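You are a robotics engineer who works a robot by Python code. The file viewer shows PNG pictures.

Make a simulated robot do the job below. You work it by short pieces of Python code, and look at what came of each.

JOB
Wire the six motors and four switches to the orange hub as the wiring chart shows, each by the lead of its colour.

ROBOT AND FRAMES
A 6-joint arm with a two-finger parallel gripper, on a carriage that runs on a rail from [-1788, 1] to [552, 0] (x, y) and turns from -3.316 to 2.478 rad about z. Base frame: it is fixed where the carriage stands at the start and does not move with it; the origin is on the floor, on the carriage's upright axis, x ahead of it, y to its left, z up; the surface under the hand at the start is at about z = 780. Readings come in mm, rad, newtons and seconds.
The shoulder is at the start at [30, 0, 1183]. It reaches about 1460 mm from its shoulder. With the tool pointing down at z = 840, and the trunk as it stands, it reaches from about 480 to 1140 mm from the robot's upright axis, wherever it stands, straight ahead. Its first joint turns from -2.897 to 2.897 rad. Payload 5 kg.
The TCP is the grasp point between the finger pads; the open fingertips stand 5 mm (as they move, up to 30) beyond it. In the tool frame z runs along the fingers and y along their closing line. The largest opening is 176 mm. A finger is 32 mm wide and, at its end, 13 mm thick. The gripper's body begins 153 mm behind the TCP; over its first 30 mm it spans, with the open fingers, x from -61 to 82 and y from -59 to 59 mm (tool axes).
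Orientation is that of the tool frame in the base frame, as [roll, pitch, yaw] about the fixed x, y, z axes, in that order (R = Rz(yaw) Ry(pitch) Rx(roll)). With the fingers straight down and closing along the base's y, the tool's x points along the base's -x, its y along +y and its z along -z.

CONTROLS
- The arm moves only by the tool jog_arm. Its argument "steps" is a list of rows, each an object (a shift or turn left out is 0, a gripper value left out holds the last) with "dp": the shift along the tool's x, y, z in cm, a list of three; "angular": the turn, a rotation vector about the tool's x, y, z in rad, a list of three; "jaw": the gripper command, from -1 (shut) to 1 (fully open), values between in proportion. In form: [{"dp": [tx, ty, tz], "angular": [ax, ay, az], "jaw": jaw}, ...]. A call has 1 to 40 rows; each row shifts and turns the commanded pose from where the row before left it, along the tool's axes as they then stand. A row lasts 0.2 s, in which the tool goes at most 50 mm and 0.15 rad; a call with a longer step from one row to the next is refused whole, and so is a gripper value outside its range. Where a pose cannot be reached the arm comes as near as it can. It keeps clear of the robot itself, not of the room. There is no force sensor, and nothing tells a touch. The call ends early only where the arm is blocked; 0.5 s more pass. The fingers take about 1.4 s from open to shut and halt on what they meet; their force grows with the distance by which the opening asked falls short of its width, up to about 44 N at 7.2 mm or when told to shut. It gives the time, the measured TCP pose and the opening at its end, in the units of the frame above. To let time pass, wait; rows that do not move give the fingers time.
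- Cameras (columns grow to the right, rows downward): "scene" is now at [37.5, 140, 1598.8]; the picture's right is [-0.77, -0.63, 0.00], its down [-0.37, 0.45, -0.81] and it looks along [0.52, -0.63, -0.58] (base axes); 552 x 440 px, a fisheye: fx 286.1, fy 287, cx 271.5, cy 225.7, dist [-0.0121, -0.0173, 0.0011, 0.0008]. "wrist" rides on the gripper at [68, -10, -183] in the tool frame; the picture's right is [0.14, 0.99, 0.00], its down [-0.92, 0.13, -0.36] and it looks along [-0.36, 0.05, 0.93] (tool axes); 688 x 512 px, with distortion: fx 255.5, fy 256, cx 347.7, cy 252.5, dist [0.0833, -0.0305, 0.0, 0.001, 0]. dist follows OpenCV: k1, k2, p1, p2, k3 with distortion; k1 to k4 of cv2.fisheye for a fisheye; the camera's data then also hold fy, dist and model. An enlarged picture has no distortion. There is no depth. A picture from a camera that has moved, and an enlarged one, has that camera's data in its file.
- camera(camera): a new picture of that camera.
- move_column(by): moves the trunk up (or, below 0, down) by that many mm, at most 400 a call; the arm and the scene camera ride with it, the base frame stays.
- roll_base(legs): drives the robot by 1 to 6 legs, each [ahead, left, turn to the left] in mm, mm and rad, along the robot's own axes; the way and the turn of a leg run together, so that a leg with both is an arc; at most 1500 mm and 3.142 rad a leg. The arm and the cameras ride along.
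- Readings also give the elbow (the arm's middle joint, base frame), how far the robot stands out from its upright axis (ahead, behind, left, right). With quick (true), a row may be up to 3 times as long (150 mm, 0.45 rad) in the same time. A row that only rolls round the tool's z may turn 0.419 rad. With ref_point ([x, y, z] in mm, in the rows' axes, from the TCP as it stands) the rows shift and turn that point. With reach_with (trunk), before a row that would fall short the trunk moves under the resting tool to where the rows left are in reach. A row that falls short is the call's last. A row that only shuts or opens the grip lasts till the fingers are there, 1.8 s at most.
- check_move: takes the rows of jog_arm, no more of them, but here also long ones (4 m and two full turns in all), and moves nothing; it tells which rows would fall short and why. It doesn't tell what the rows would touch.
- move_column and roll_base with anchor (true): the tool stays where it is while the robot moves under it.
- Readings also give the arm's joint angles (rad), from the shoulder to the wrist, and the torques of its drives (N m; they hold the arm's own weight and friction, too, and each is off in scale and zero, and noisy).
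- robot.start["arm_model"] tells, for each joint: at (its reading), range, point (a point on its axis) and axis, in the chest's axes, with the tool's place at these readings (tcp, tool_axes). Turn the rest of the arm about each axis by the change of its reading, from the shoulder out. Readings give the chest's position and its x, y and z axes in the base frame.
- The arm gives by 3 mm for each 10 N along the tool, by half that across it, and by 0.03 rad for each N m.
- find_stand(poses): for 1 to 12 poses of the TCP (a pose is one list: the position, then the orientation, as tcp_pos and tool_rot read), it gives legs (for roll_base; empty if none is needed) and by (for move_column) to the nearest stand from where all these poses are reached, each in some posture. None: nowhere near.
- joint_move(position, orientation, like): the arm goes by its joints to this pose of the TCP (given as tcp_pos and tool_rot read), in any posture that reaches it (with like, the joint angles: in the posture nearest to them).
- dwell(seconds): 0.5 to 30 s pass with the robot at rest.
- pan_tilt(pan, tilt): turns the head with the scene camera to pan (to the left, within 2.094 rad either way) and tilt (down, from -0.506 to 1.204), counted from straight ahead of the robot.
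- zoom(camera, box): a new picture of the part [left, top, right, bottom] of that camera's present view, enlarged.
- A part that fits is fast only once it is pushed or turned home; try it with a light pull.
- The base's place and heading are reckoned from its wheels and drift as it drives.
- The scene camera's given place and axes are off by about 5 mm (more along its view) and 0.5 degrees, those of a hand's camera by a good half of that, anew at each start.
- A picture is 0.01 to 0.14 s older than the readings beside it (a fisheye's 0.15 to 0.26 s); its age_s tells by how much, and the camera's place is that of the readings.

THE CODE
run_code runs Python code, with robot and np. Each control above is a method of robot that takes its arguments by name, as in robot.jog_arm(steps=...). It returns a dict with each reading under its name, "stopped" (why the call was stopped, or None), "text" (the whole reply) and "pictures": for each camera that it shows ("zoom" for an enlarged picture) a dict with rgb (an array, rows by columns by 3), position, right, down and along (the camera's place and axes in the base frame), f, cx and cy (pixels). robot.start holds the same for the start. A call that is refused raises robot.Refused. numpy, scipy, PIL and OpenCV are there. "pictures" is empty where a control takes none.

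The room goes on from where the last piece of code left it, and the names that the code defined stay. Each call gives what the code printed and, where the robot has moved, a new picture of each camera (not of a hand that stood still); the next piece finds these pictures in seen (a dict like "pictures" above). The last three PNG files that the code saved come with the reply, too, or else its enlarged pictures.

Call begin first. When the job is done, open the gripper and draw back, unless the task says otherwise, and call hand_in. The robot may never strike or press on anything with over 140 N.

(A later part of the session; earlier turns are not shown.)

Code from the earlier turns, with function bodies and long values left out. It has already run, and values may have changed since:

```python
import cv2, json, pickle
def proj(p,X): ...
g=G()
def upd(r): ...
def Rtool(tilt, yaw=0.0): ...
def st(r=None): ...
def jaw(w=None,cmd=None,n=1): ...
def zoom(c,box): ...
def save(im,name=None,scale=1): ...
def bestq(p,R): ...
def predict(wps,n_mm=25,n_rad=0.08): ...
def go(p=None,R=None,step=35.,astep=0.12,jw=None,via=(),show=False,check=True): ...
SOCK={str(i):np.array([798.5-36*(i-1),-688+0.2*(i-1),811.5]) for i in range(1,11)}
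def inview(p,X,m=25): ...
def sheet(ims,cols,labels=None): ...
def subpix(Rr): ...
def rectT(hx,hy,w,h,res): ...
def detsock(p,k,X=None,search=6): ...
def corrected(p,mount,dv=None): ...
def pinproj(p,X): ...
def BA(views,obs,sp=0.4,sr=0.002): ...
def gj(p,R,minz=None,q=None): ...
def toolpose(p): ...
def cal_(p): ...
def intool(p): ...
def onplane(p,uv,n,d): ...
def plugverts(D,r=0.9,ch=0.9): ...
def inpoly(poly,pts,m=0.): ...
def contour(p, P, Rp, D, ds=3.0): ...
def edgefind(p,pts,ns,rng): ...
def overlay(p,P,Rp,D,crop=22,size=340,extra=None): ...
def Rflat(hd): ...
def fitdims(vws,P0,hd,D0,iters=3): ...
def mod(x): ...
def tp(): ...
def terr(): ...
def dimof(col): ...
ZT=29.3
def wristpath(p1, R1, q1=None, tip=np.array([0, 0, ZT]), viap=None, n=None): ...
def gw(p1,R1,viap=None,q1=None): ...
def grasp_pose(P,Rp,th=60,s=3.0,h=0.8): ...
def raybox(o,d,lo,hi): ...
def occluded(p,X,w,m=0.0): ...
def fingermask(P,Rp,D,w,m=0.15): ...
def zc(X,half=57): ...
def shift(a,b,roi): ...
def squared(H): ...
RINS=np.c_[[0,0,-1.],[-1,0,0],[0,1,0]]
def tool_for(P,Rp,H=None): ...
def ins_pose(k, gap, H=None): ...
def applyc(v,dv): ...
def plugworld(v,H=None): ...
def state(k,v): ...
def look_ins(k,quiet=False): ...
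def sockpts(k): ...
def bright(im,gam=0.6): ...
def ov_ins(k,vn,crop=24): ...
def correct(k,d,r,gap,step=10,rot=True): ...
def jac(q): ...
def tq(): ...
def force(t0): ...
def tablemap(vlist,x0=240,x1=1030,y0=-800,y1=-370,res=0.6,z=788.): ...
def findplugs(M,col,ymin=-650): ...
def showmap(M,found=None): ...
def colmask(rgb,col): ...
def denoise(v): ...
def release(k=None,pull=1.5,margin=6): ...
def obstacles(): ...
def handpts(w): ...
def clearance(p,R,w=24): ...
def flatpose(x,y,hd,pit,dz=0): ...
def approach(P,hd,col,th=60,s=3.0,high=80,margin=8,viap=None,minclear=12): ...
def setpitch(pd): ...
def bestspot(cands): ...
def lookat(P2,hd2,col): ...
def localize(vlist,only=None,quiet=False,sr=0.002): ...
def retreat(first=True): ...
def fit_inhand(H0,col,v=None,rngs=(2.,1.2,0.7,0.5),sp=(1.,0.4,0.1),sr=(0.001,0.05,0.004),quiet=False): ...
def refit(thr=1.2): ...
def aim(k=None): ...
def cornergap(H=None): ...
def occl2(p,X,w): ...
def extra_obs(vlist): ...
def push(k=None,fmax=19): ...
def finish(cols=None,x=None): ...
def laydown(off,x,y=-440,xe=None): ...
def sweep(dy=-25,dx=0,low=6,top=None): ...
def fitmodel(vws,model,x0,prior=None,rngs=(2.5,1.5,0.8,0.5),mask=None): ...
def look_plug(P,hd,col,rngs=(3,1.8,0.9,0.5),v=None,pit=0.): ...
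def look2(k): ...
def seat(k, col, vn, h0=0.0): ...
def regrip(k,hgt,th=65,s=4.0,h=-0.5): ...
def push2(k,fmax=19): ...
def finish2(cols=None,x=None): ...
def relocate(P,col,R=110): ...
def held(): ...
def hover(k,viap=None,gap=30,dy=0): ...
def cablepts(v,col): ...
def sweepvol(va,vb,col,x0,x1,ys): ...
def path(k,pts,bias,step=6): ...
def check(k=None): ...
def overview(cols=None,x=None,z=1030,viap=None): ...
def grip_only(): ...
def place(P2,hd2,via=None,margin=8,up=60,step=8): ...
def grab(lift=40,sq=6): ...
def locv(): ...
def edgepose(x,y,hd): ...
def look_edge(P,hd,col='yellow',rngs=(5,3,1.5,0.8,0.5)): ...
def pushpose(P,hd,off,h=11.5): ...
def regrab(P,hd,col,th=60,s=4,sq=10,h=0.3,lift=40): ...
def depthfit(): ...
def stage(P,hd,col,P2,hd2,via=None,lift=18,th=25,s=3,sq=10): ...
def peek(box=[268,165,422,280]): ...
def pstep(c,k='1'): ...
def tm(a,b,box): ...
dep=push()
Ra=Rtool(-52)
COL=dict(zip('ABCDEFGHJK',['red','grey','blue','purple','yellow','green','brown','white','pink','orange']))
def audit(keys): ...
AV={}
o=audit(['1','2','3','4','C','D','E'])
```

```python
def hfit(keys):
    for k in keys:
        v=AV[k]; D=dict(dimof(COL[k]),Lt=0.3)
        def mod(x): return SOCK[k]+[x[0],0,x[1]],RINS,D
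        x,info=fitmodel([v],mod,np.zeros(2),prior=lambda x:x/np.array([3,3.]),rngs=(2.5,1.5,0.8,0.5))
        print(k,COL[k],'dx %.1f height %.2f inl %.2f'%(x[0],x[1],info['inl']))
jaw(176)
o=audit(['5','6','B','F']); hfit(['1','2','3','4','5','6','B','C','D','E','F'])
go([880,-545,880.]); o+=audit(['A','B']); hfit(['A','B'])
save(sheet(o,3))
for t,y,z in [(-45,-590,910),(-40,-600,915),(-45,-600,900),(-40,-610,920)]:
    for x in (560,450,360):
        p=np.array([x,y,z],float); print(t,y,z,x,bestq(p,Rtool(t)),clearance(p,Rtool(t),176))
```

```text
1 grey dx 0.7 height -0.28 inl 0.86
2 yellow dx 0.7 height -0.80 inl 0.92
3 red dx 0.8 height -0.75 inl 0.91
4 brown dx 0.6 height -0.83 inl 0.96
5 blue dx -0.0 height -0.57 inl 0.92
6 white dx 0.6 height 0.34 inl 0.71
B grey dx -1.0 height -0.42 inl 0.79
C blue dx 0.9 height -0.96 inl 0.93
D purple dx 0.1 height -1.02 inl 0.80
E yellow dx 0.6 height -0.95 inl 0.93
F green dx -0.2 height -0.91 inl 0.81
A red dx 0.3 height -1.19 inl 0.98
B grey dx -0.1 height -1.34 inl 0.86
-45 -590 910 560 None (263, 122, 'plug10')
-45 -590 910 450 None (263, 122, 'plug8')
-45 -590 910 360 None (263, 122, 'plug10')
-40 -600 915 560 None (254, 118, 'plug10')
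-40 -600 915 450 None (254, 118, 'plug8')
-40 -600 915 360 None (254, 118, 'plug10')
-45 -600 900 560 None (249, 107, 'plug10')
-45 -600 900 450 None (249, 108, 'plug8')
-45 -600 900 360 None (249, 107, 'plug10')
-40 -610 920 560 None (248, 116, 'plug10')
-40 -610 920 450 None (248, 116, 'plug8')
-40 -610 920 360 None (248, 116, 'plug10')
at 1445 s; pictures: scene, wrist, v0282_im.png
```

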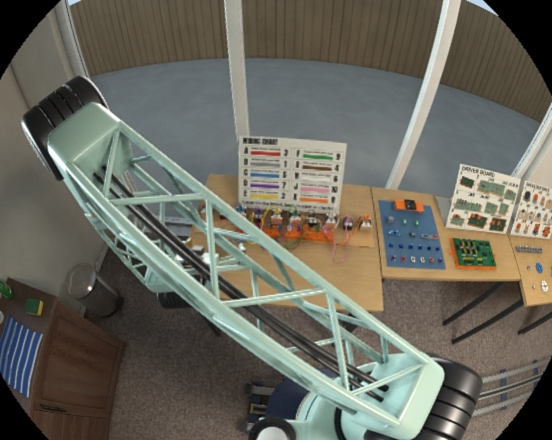

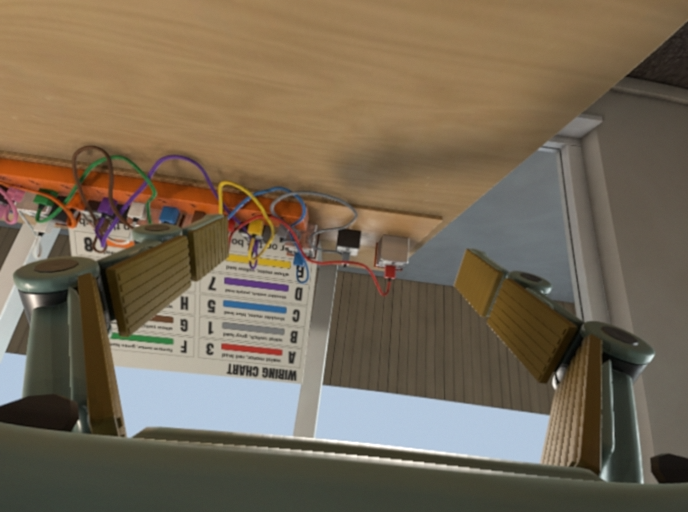

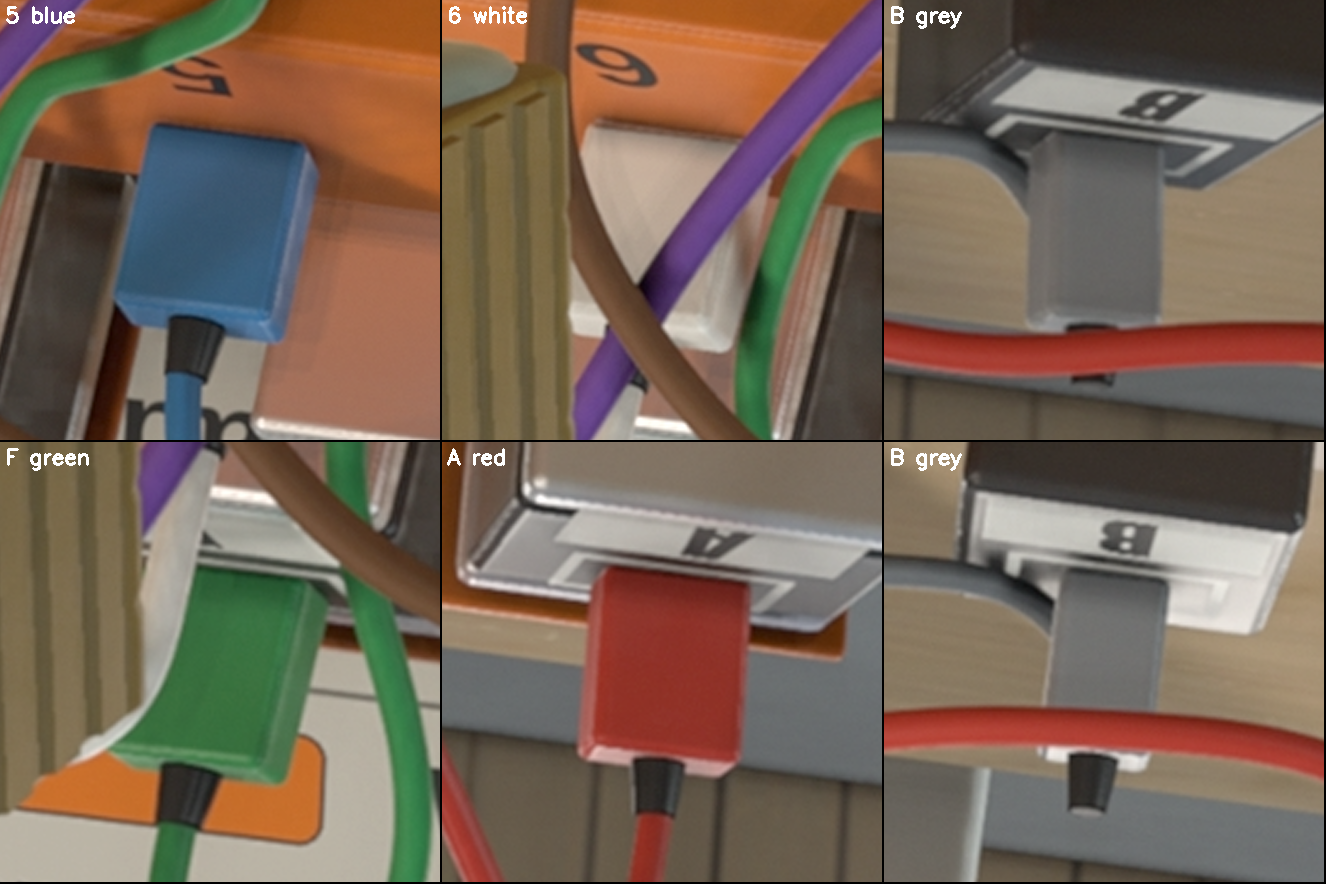

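```python
cands=[]
for x in (640,560,480,400):
  for yaw in (0,-20,-40):
    for t in (-50,-42,-35,-28):
      for y,z in ((-600,900),(-640,925)):
        p=np.array([x,y,z],float); R=Rtool(t,yaw); q=bestq(p,R)
        if q is not None:
            c=p+R@np.array([68,-10,-183.]); cands.append((x,yaw,t,y,z,c.round(),q.round(2)))
for c in cands:
    if c[2]<=-35: print(c)
```

```text
(640, 0, -50, -600, 900, array([ 630., -416.,  966.]), array([-0.64,  1.19,  0.  ,  2.54,  0.49, -1.38,  0.35]))
(640, 0, -50, -640, 925, array([ 630., -456.,  991.]), array([-0.59,  1.11,  0.  ,  2.5 ,  0.46, -1.28,  0.27]))
(640, 0, -42, -600, 900, array([ 630., -427.,  990.]), array([-0.6 ,  1.1 ,  0.  ,  2.52,  0.43, -1.16,  0.29]))
(640, 0, -42, -640, 925, array([ 630., -467., 1015.]), array([-0.55,  1.03,  0.  ,  2.47,  0.42, -1.05,  0.22]))
(640, 0, -35, -600, 900, array([ 630., -439., 1011.]), array([-0.56,  1.03,  0.  ,  2.49,  0.39, -0.95,  0.24]))
(640, 0, -35, -640, 925, array([ 630., -479., 1036.]), array([-0.51,  0.97,  0.  ,  2.43,  0.39, -0.85,  0.17]))
(640, -20, -50, -600, 900, array([ 693., -424.,  966.]), array([-0.77,  1.14,  0.  ,  2.41,  0.9 , -1.09,  0.41]))
(640, -20, -50, -640, 925, array([ 693., -464.,  991.]), array([-0.72,  1.08,  0.  ,  2.37,  0.89, -1.04,  0.31]))
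(640, -20, -42, -600, 900, array([ 690., -434.,  990.]), array([-0.71,  1.07,  0.  ,  2.41,  0.82, -0.93,  0.36]))
(640, -20, -42, -640, 925, array([ 690., -474., 1015.]), array([-0.66,  1.01,  0.  ,  2.36,  0.84, -0.87,  0.25]))
(640, -20, -35, -600, 900, array([ 686., -446., 1011.]), array([-0.66,  1.01,  0.  ,  2.39,  0.76, -0.78,  0.32]))
(640, -20, -35, -640, 925, array([ 686., -486., 1036.]), array([-0.61,  0.96,  0.  ,  2.34,  0.81, -0.71,  0.2 ]))
(640, -40, -50, -600, 900, array([ 751., -453.,  966.]), array([-0.82,  1.1 ,  0.  ,  2.24,  1.36, -0.9 ,  0.26]))
(640, -40, -50, -640, 925, array([ 751., -493.,  991.]), array([-0.76,  1.06,  0.  ,  2.2 ,  1.38, -0.89,  0.15]))
(640, -40, -42, -600, 900, array([ 744., -461.,  990.]), array([-0.76,  1.05,  0.  ,  2.26,  1.29, -0.76,  0.23]))
(640, -40, -42, -640, 925, array([ 744., -501., 1015.]), array([-0.71,  1.  ,  0.  ,  2.21,  1.34, -0.75,  0.1 ]))
(640, -40, -35, -600, 900, array([ 736., -470., 1011.]), array([-0.7 ,  1.  ,  0.  ,  2.26,  1.24, -0.64,  0.2 ]))
(640, -40, -35, -640, 925, array([ 736., -510., 1036.]), array([-0.66,  0.96,  0.  ,  2.21,  1.32, -0.62,  0.05]))
(560, 0, -42, -640, 925, array([ 550., -467., 1015.]), array([-0.38,  1.05,  0.  ,  2.55,  0.28, -1.17,  0.18]))
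(560, 0, -35, -600, 900, array([ 550., -439., 1011.]), array([-0.39,  1.06,  0.  ,  2.56,  0.26, -1.07,  0.21]))
(560, 0, -35, -640, 925, array([ 550., -479., 1036.]), array([-0.36,  0.98,  0.  ,  2.5 ,  0.26, -0.94,  0.15]))
(560, -20, -50, -600, 900, array([ 613., -424.,  966.]), array([-0.63,  1.18,  0.  ,  2.51,  0.75, -1.23,  0.48]))
(560, -20, -50, -640, 925, array([ 613., -464.,  991.]), array([-0.58,  1.1 ,  0.  ,  2.47,  0.74, -1.16,  0.37]))
(560, -20, -42, -600, 900, array([ 610., -434.,  990.]), array([-0.57,  1.1 ,  0.  ,  2.5 ,  0.66, -1.06,  0.42]))
(560, -20, -42, -640, 925, array([ 610., -474., 1015.]), array([-0.52,  1.02,  0.  ,  2.45,  0.67, -0.98,  0.31]))
(560, -20, -35, -600, 900, array([ 606., -446., 1011.]), array([-0.52,  1.03,  0.  ,  2.48,  0.6 , -0.89,  0.37]))
(560, -20, -35, -640, 925, array([ 606., -486., 1036.]), array([-0.47,  0.97,  0.  ,  2.43,  0.63, -0.8 ,  0.26]))
(560, -40, -50, -600, 900, array([ 671., -453.,  966.]), array([-0.71,  1.12,  0.  ,  2.35,  1.17, -0.97,  0.4 ]))
(560, -40, -50, -640, 925, array([ 671., -493.,  991.]), array([-0.66,  1.07,  0.  ,  2.31,  1.19, -0.94,  0.28]))
(560, -40, -42, -600, 900, array([ 664., -461.,  990.]), array([-0.64,  1.06,  0.  ,  2.36,  1.08, -0.83,  0.37]))
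(560, -40, -42, -640, 925, array([ 664., -501., 1015.]), array([-0.6 ,  1.  ,  0.  ,  2.31,  1.13, -0.8 ,  0.24]))
(560, -40, -35, -600, 900, array([ 656., -470., 1011.]), array([-0.58,  1.01,  0.  ,  2.36,  1.01, -0.71,  0.34]))
(560, -40, -35, -640, 925, array([ 656., -510., 1036.]), array([-0.54,  0.96,  0.  ,  2.31,  1.09, -0.66,  0.19]))
(480, 0, -35, -640, 925, array([ 470., -479., 1036.]), array([-0.18,  0.99,  0.  ,  2.55,  0.13, -1.01,  0.09]))
(480, -20, -50, -640, 925, array([ 533., -464.,  991.]), array([-0.42,  1.13,  0.  ,  2.54,  0.59, -1.29,  0.38]))
(480, -20, -42, -640, 925, array([ 530., -474., 1015.]), array([-0.36,  1.05,  0.  ,  2.52,  0.52, -1.09,  0.31]))
(480, -20, -35, -600, 900, array([ 526., -446., 1011.]), array([-0.35,  1.06,  0.  ,  2.55,  0.46, -1.  ,  0.35]))
(480, -20, -35, -640, 925, array([ 526., -486., 1036.]), array([-0.32,  0.98,  0.  ,  2.49,  0.48, -0.89,  0.26]))
(480, -40, -50, -600, 900, array([ 591., -453.,  966.]), array([-0.57,  1.15,  0.  ,  2.44,  0.99, -1.07,  0.49]))
(480, -40, -50, -640, 925, array([ 591., -493.,  991.]), array([-0.52,  1.08,  0.  ,  2.4 ,  1.01, -1.02,  0.37]))
(480, -40, -42, -600, 900, array([ 584., -461.,  990.]), array([-0.5 ,  1.08,  0.  ,  2.45,  0.9 , -0.93,  0.46]))
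(480, -40, -42, -640, 925, array([ 584., -501., 1015.]), array([-0.46,  1.01,  0.  ,  2.4 ,  0.94, -0.87,  0.33]))
(480, -40, -35, -600, 900, array([ 576., -470., 1011.]), array([-0.44,  1.02,  0.  ,  2.45,  0.82, -0.8 ,  0.42]))
(480, -40, -35, -640, 925, array([ 576., -510., 1036.]), array([-0.4 ,  0.96,  0.  ,  2.39,  0.89, -0.72,  0.28]))
(400, 0, -35, -640, 925, array([ 390., -479., 1036.]), array([ 0.01,  1.  ,  0.  ,  2.56, -0.  , -1.03, -0.  ]))
(400, -20, -42, -640, 925, array([ 450., -474., 1015.]), array([-0.18,  1.06,  0.  ,  2.57,  0.38, -1.17,  0.26]))
(400, -20, -35, -640, 925, array([ 446., -486., 1036.]), array([-0.14,  0.99,  0.  ,  2.53,  0.34, -0.96,  0.22]))
(400, -40, -50, -600, 900, array([ 511., -453.,  966.]), array([-0.4 ,  1.18,  0.  ,  2.51,  0.83, -1.19,  0.53]))
(400, -40, -50, -640, 925, array([ 511., -493.,  991.]), array([-0.37,  1.1 ,  0.  ,  2.47,  0.84, -1.12,  0.42]))
(400, -40, -42, -600, 900, array([ 504., -461.,  990.]), array([-0.34,  1.1 ,  0.  ,  2.52,  0.73, -1.04,  0.48]))
(400, -40, -42, -640, 925, array([ 504., -501., 1015.]), array([-0.31,  1.03,  0.  ,  2.46,  0.77, -0.95,  0.36]))
(400, -40, -35, -600, 900, array([ 496., -470., 1011.]), array([-0.27,  1.04,  0.  ,  2.5 ,  0.66, -0.89,  0.43]))
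(400, -40, -35, -640, 925, array([ 496., -510., 1036.]), array([-0.25,  0.97,  0.  ,  2.44,  0.72, -0.79,  0.31]))
at 1445 s; pictures: none, as the robot has not moved
```

```python
go([760,-560,925.],step=25); go([635,-600,912.],Rtool(-49),step=25)
ks=['5','6','7','8','E','F','G']; o=audit(ks); hfit(ks+[]); save(sheet(o,4))
go([480,-600,925.],Rtool(-42,-35),step=25,astep=0.08)
ks=['8','9','10','H','J','K']; o=audit(ks); hfit(ks); save(sheet(o,3))
```

```text
5 blue dx 0.4 height -0.33 inl 0.96
6 white dx 0.4 height 0.20 inl 0.94
7 purple dx 0.2 height -0.54 inl 0.99
8 orange dx 0.2 height -0.15 inl 0.79
E yellow dx 0.4 height -0.32 inl 0.89
F green dx 0.1 height -1.00 inl 0.81
G brown dx 0.2 height -1.14 inl 0.87
8 orange dx 2.2 height -0.96 inl 0.88
9 green dx 2.2 height 2.41 inl 0.88
10 pink dx 1.9 height -1.03 inl 0.82
H white dx 2.0 height -2.35 inl 0.77
J pink dx 2.3 height -2.33 inl 0.86
K orange dx 0.7 height -2.30 inl 0.66
at 1451 s; pictures: scene, wrist, v0283_im.png, v0284_im.png
```

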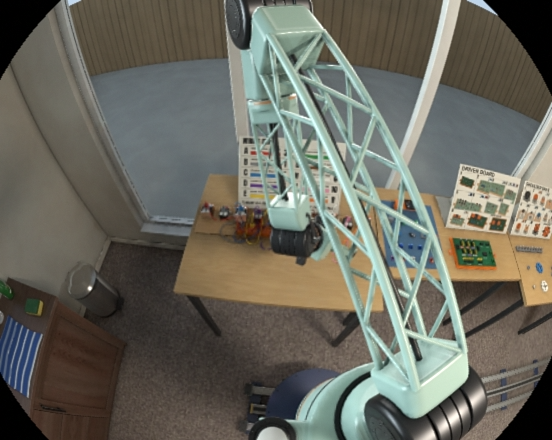

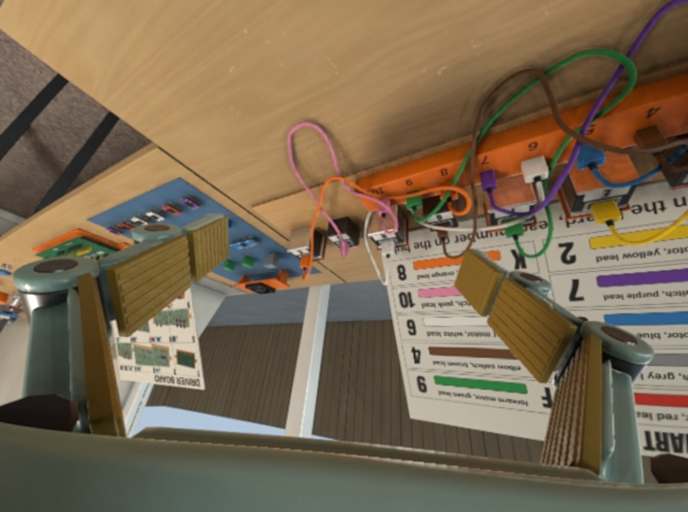

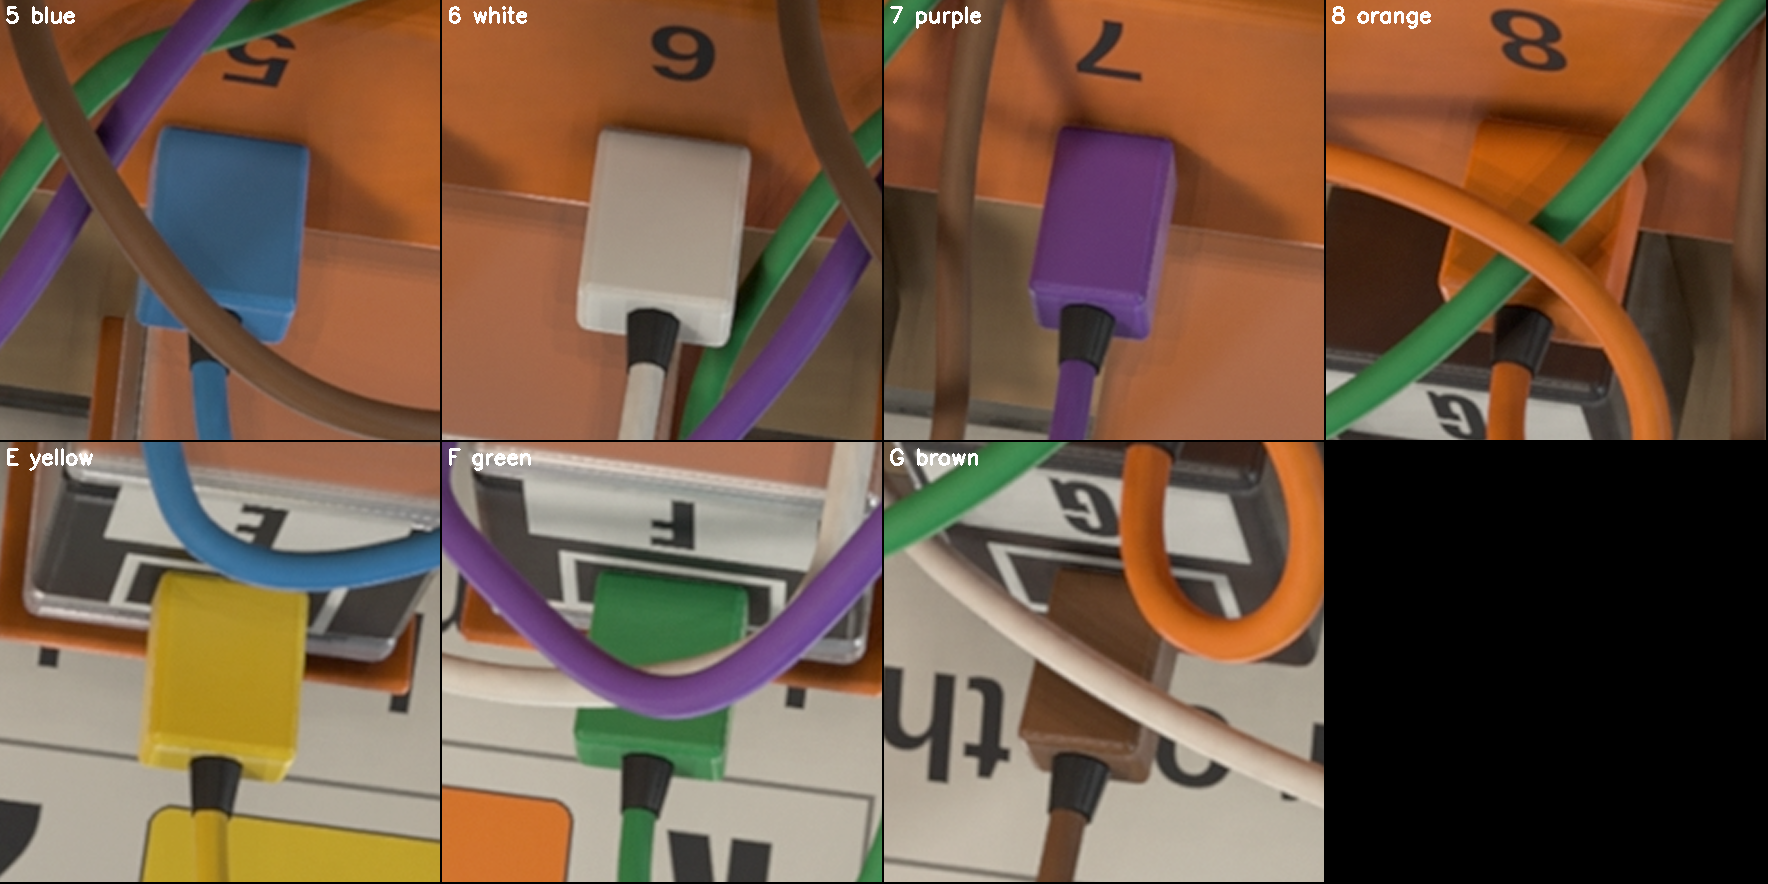

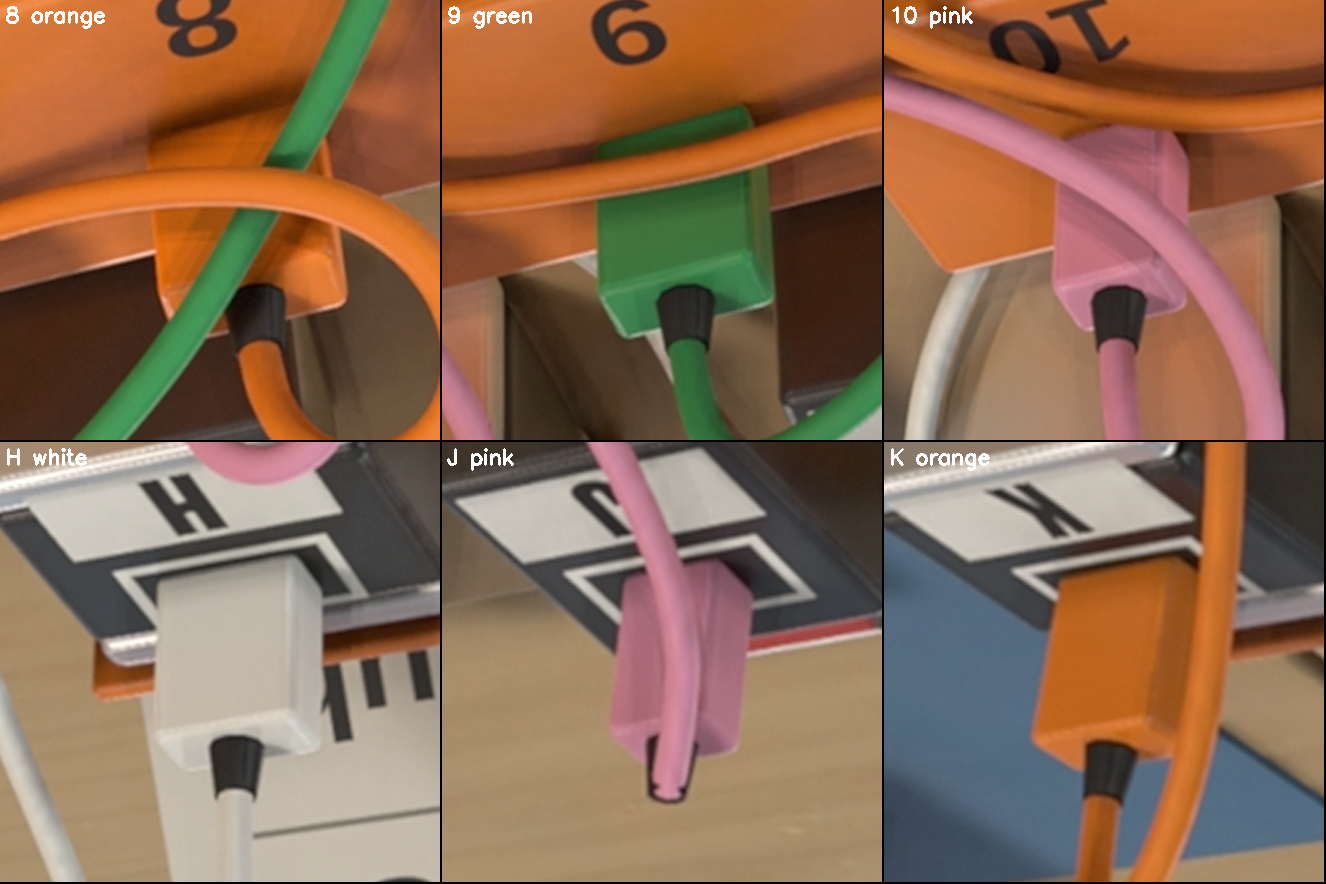

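```python
def front(k,v=None,res=0.1):
    v=v or AV[k]; uu,ww=np.meshgrid(np.arange(-13,13,res),np.arange(32,-8,-res))
    X=np.c_[SOCK[k][0]+uu.ravel(),np.full(uu.size,SOCK[k][1]+4.25),SOCK[k][2]+ww.ravel()]
    U=pinproj(v,X).astype(np.float32); im=cv2.remap(bright(v['rgb'],0.8),U[:,0].reshape(uu.shape),U[:,1].reshape(uu.shape),cv2.INTER_CUBIC)
    for z in (0,20): im[int((32-z)/res),::6]=(0,255,255)
    cv2.putText(im,k,(5,22),0,0.7,(255,255,255),2); return im
save(np.vstack([np.hstack([front(k) for k in ['1','2','3','4','5','6','7']]),np.hstack([front(k) for k in ['8','9','10','H','J','K','G']])]))
```

```text
at 1451 s; pictures: v0285_im.png
```

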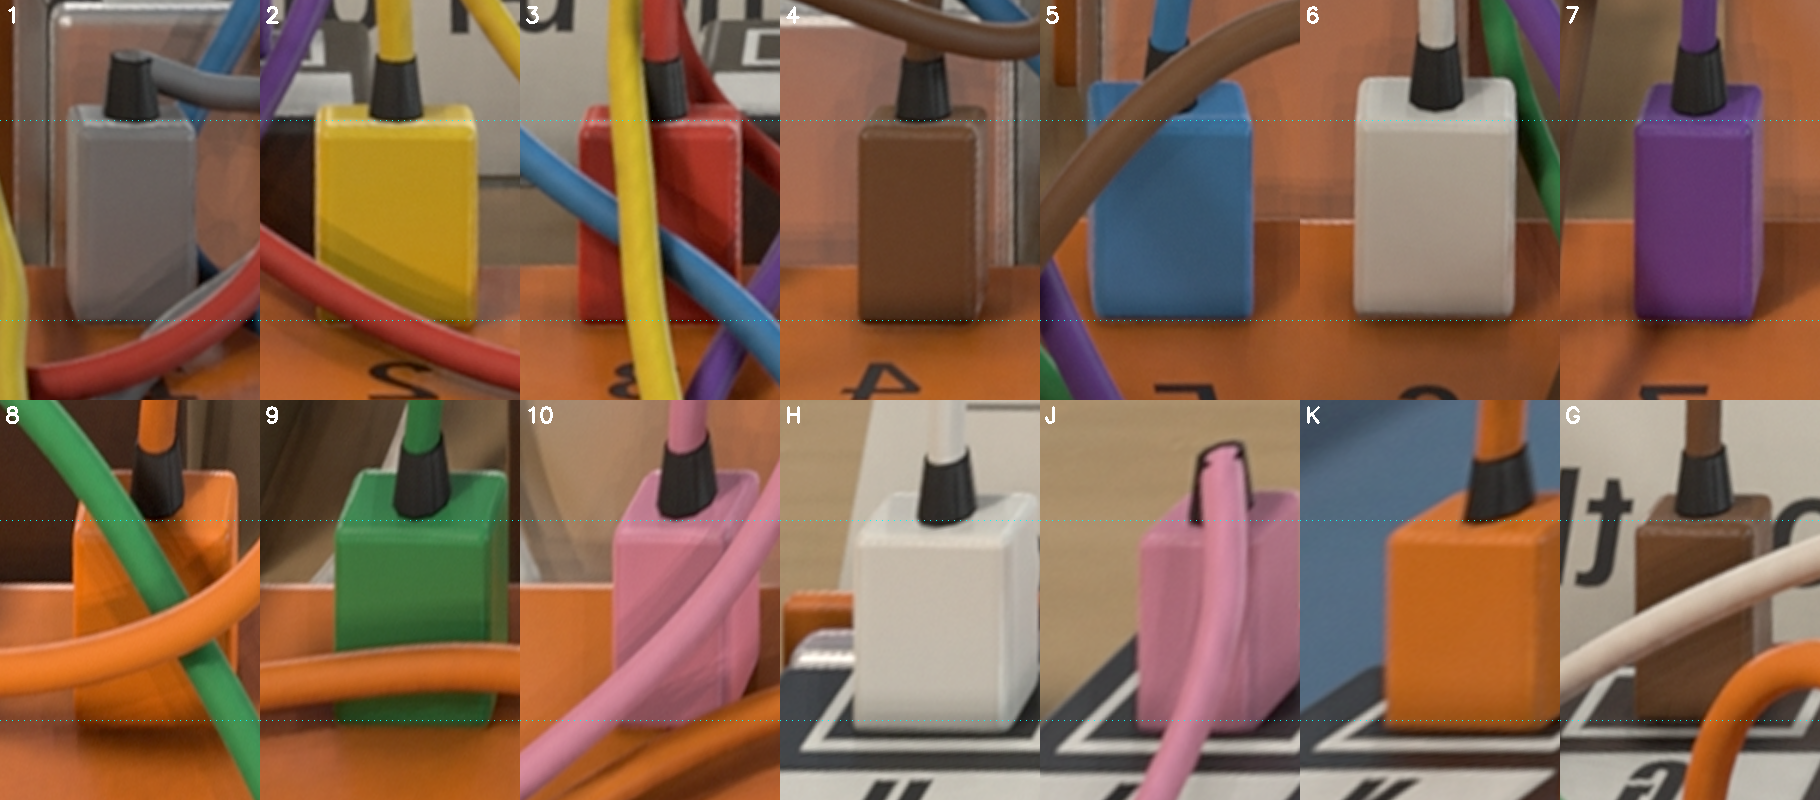

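```python
g.col='white'; g.k='6'; g.ov=[]
pg,Rg=grasp_pose(SOCK['6']+[0,0,0.5],RINS,70,4,-1)
go([560,-610,945.],step=25); gw(pg+[0,10,85],Rg); jaw(22)
go(pg+[0,0,40],Rg,step=12); vw=locv(); save(bright(vw['rgb'],0.8))
```

```text
at 1457 s; pictures: scene, wrist, v0286_im.png
```

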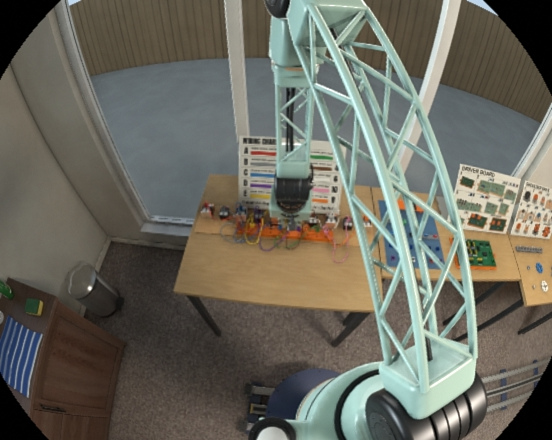

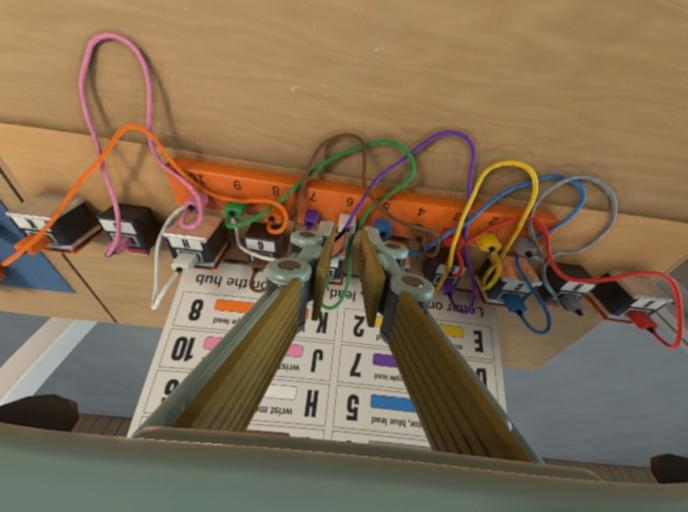

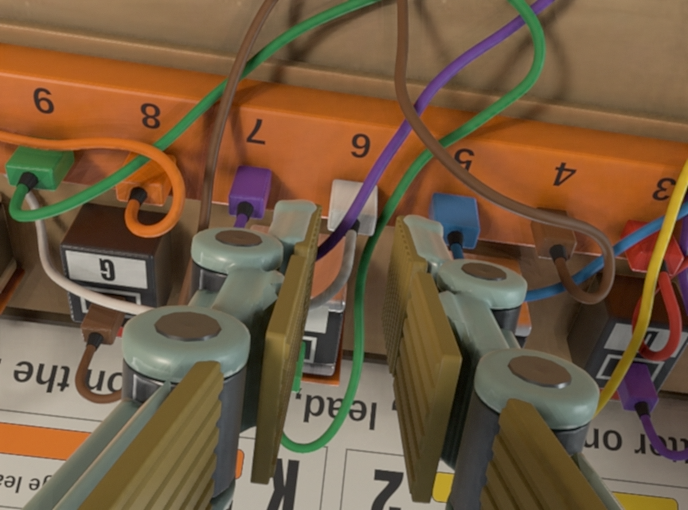

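```python
ims=[]
go(pg+[-1,-6,22],Rg,step=5,check=False); peek([288,185,402,285])
go(pg+[-1,-3,10],Rg,step=4,check=False); peek([288,185,402,285])
regrip('6',0.5,th=70,s=4,h=-1); peek([288,185,402,285])
save(sheet(ims,3)); save(sheet(g.ov,2))
```

```text
front face 0.36 mm up, inl 0.99 ['L4', 'LG']
e [-0.66 -0.58 -0.  ]
corner gap 5.5
at 1461 s; pictures: scene, wrist, v0288_im.png
```

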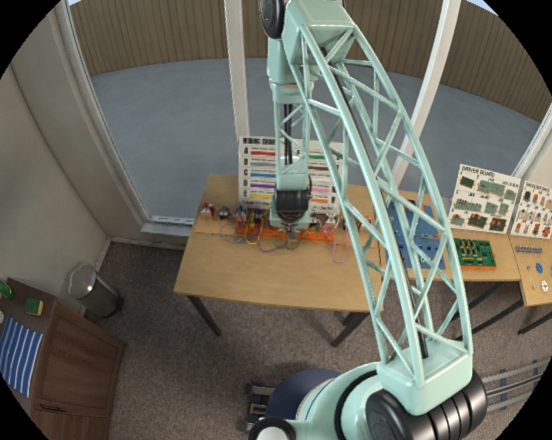

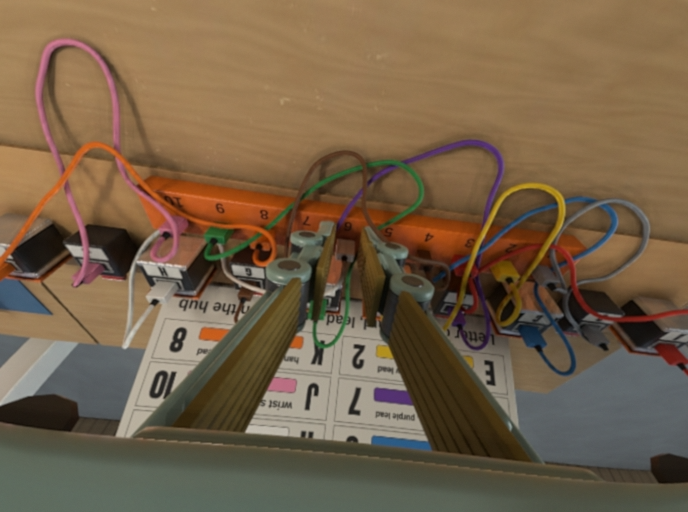

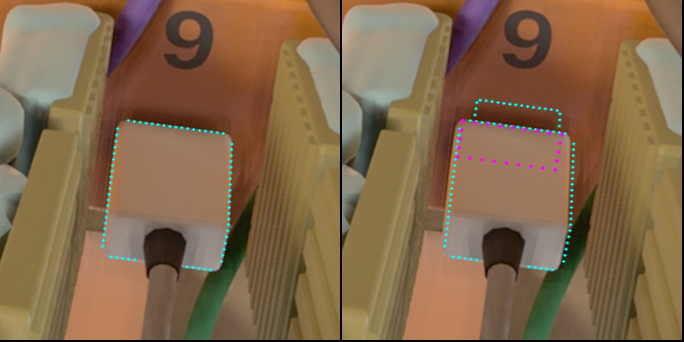

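```python
dep=push2('6'); print(dep); save(sheet(g.ov,3)); save(bright(g.vn['rgb'],0.65))
```

```text
width 15.8
-11 [ 0.81 -0.91 -8.56] eff -7.72 F [2.3 0.6 4.5] ['L4', 'L8', 'LG']
-13.5 [ 0.6  -0.92 -8.96] eff -8.10 F [-0.3  4.  17. ] ['L4', 'L8', 'LG']
-15.5 [ 0.63 -0.94 -9.06] eff -8.19 F [-1.6  3.  16.5] ['L4', 'L8', 'LG']
-17.5 [ 0.48 -1.29 -9.28] eff -8.07 F [-1.5  2.4 22.8] ['L4', 'L8', 'LG']
-8.074399884232822
at 1464 s; pictures: scene, wrist, v0289_im.png, v0290_im.png
```

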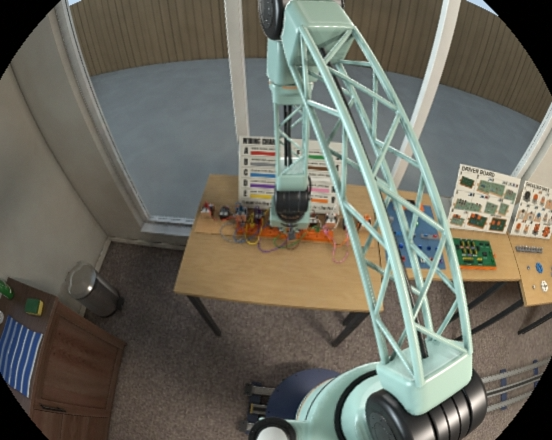

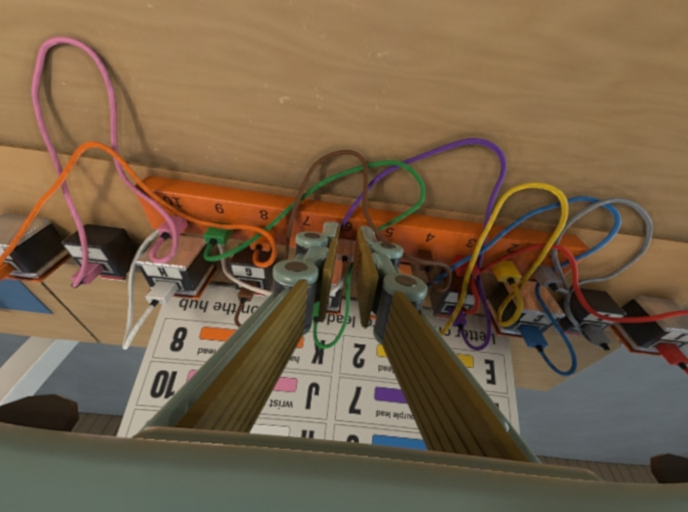

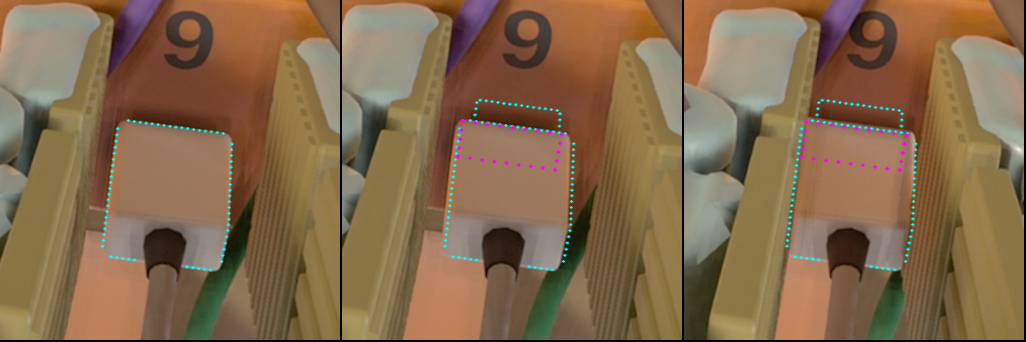

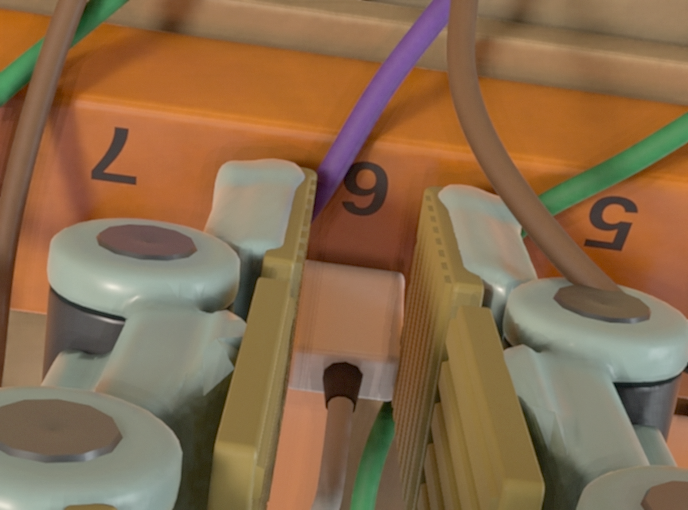

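```python
p=g.cmd[0].copy(); p[2]=g.z0-10.3; go(p,step=3,check=False); print(force(g.t0).round(1))
jaw(22); p,R=g.cmd; go(p-R[:,2]*14,step=4,check=False); ims=[]; peek([268,165,422,300])
p,R=g.cmd; go(p-R[:,2]*30+[0,-5,5],step=6,check=False); peek([268,165,422,300])
p,R=g.cmd; go(p+[0,10,45],step=10,check=False); peek([268,165,422,300]); save(sheet(ims,3)[::1])
jaw(cmd=1); gw(np.array([635,-600,925.]),Rtool(-49)); go([635,-600,912.])
ks=['4','5','6','7','8','9','F']; o=audit(ks); hfit(ks); save(np.hstack([front(k) for k in ks]))
```

```text
[-2.1  0.   2.7]
4 brown dx 1.2 height -0.59 inl 0.81
5 blue dx 1.0 height -0.48 inl 0.98
6 white dx 0.9 height -0.30 inl 0.92
7 purple dx 0.7 height -0.64 inl 0.97
8 orange dx 0.8 height -0.30 inl 0.83
9 green dx 0.3 height -0.80 inl 0.88
F green dx 0.7 height -1.21 inl 0.82
at 1476 s; pictures: scene, wrist, v0292_im.png
```

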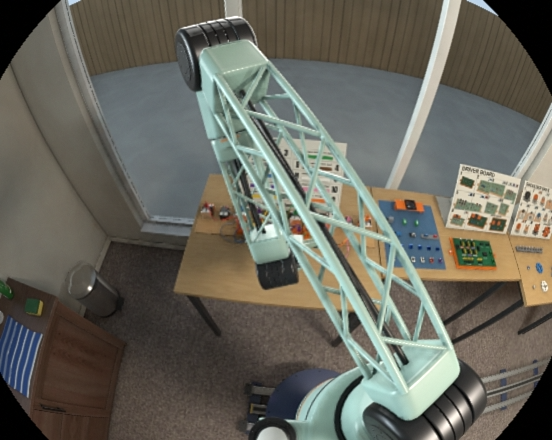

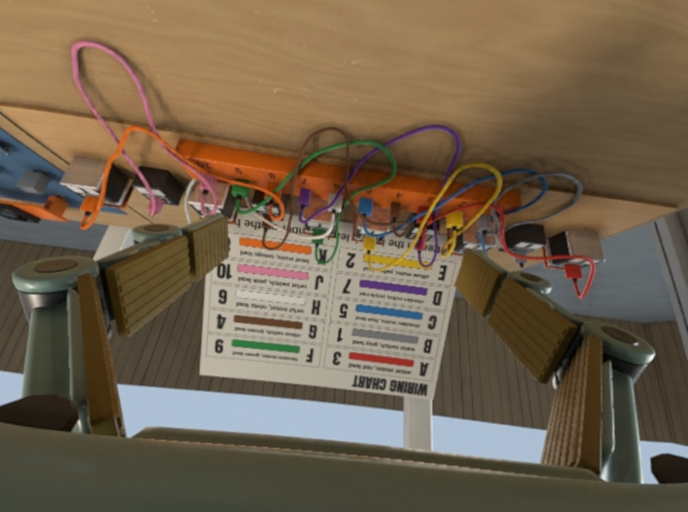

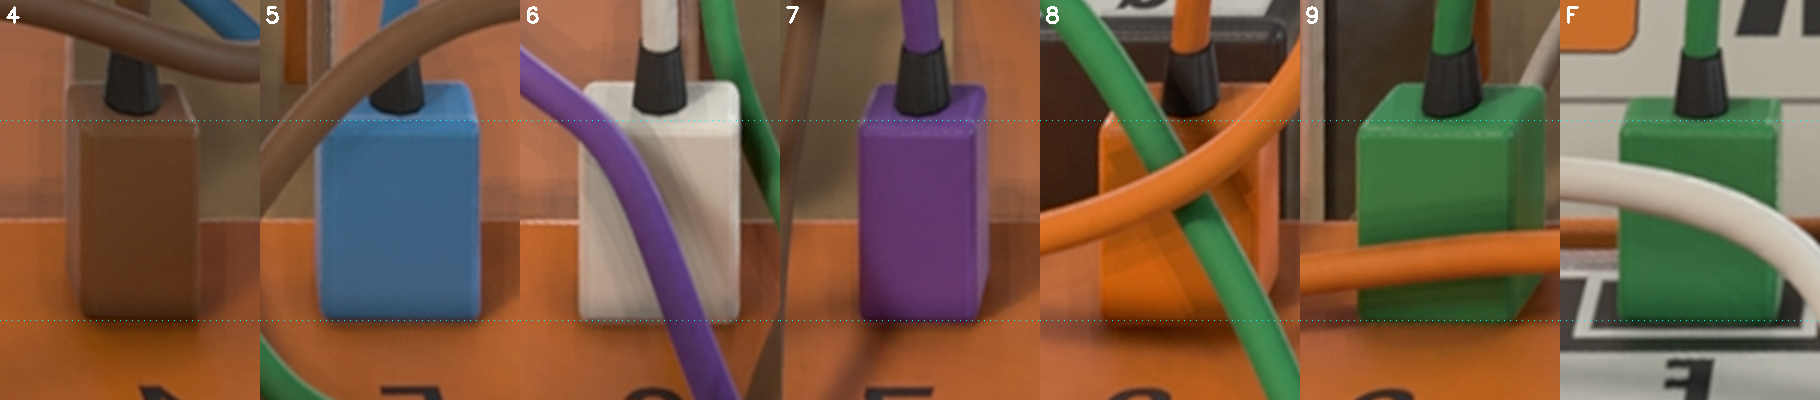

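```python
gw(np.array([600,-570,1030.]),Rtool(1)); go([330,-520,1200.],step=30); upd(robot.dwell(seconds=3)); st()
save(cv2.resize(zoom('scene',[228,130,358,250])['rgb'],None,fx=1.6,fy=1.6,interpolation=cv2.INTER_CUBIC))
a=zoom('scene',[195,190,290,270])['rgb']; b=zoom('scene',[283,195,378,275])['rgb']
save(np.hstack([cv2.resize(i_,None,fx=1.6,fy=1.6,interpolation=cv2.INTER_CUBIC) for i_ in (a,b)]))
save(zoom('scene',[360,150,552,310]))
```

```text
t 1486.5 p [ 331.9 -521.8 1199.9] z [ 0.    0.02 -1.  ] y [1. 0. 0.] w 175.3 q [ 0.14  0.33  0.    2.35  0.    0.48 -0.14] trunk [-300.0, 50.0]
at 1486 s; pictures: scene, wrist, v0293_im.png, v0294_im.png, v0295_im.png
```

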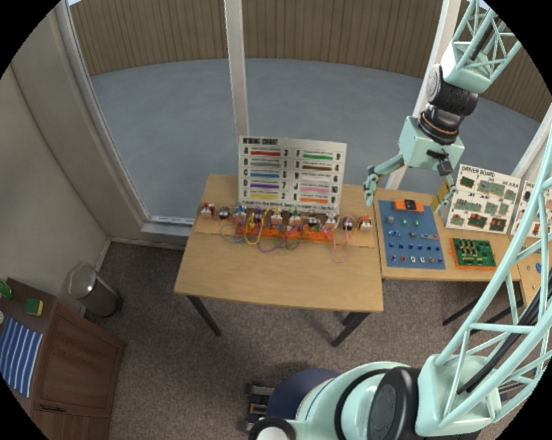

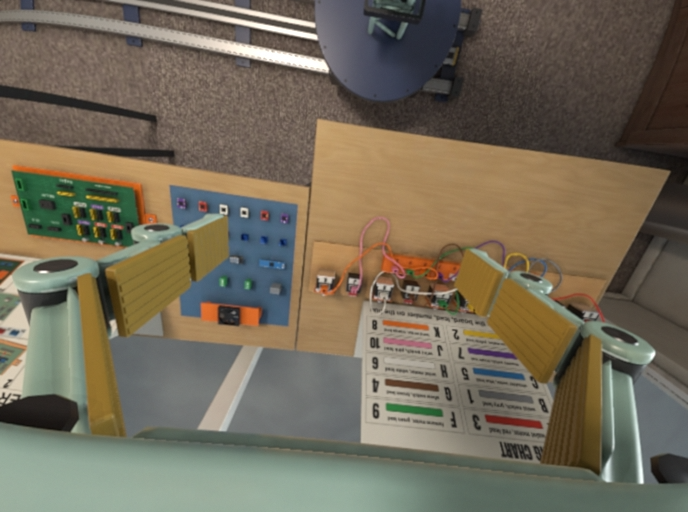

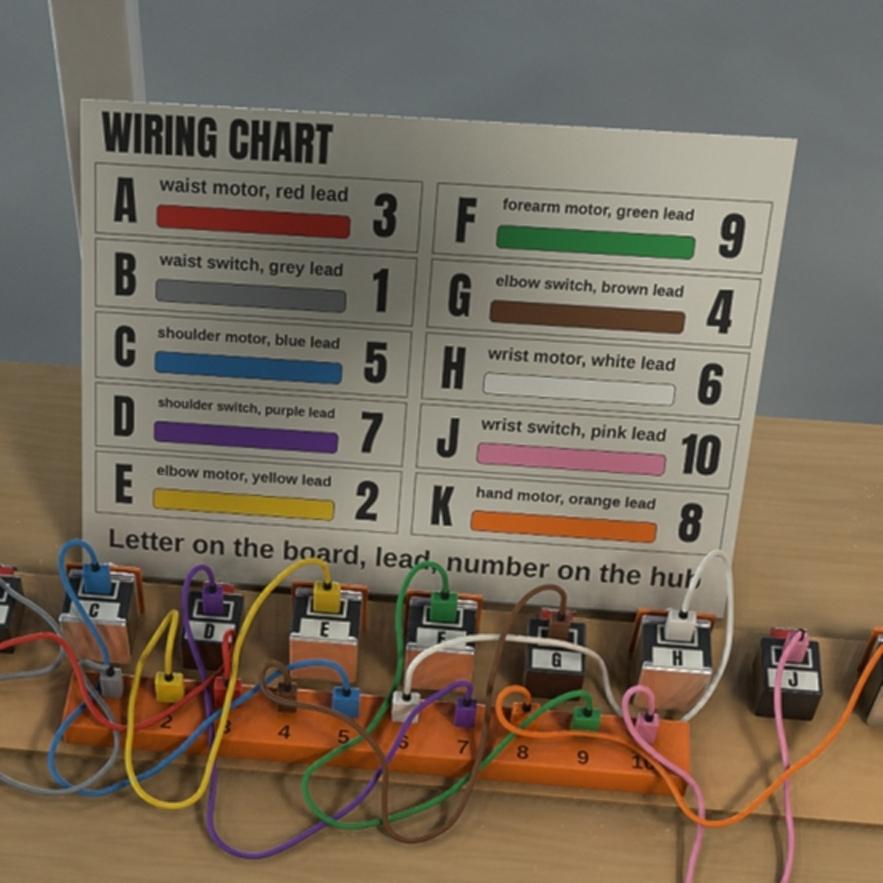

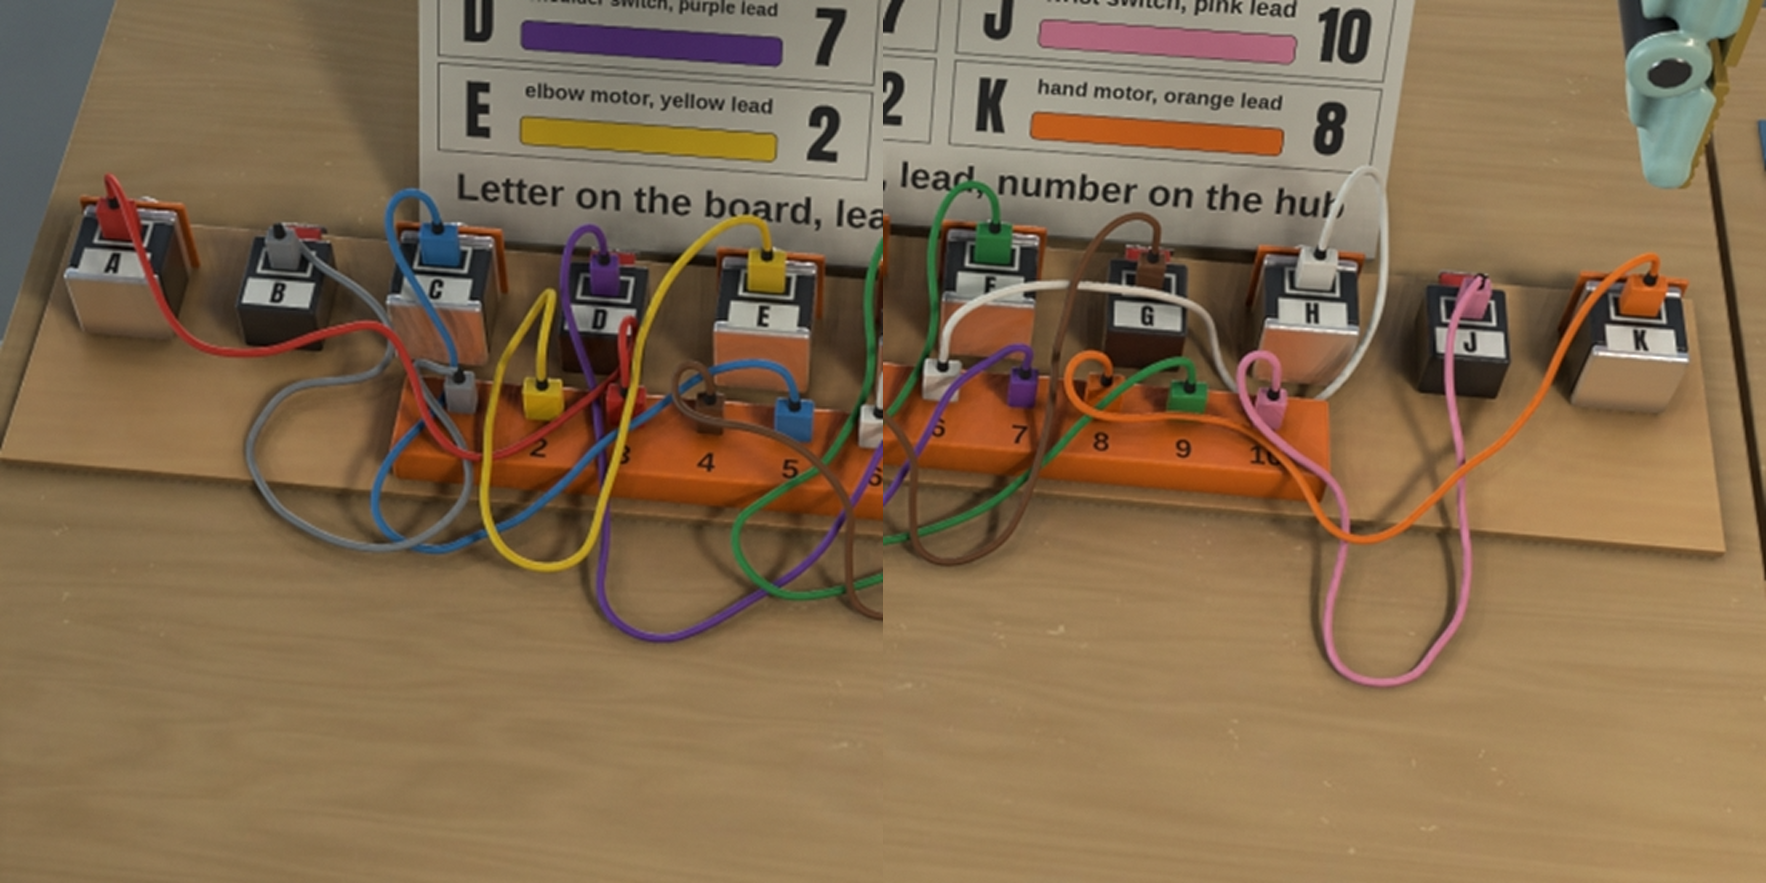

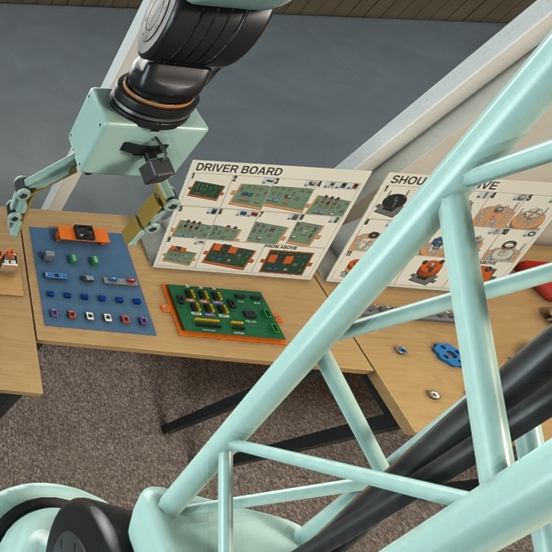

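Request:
hand_in()

```text
Handed in.
```

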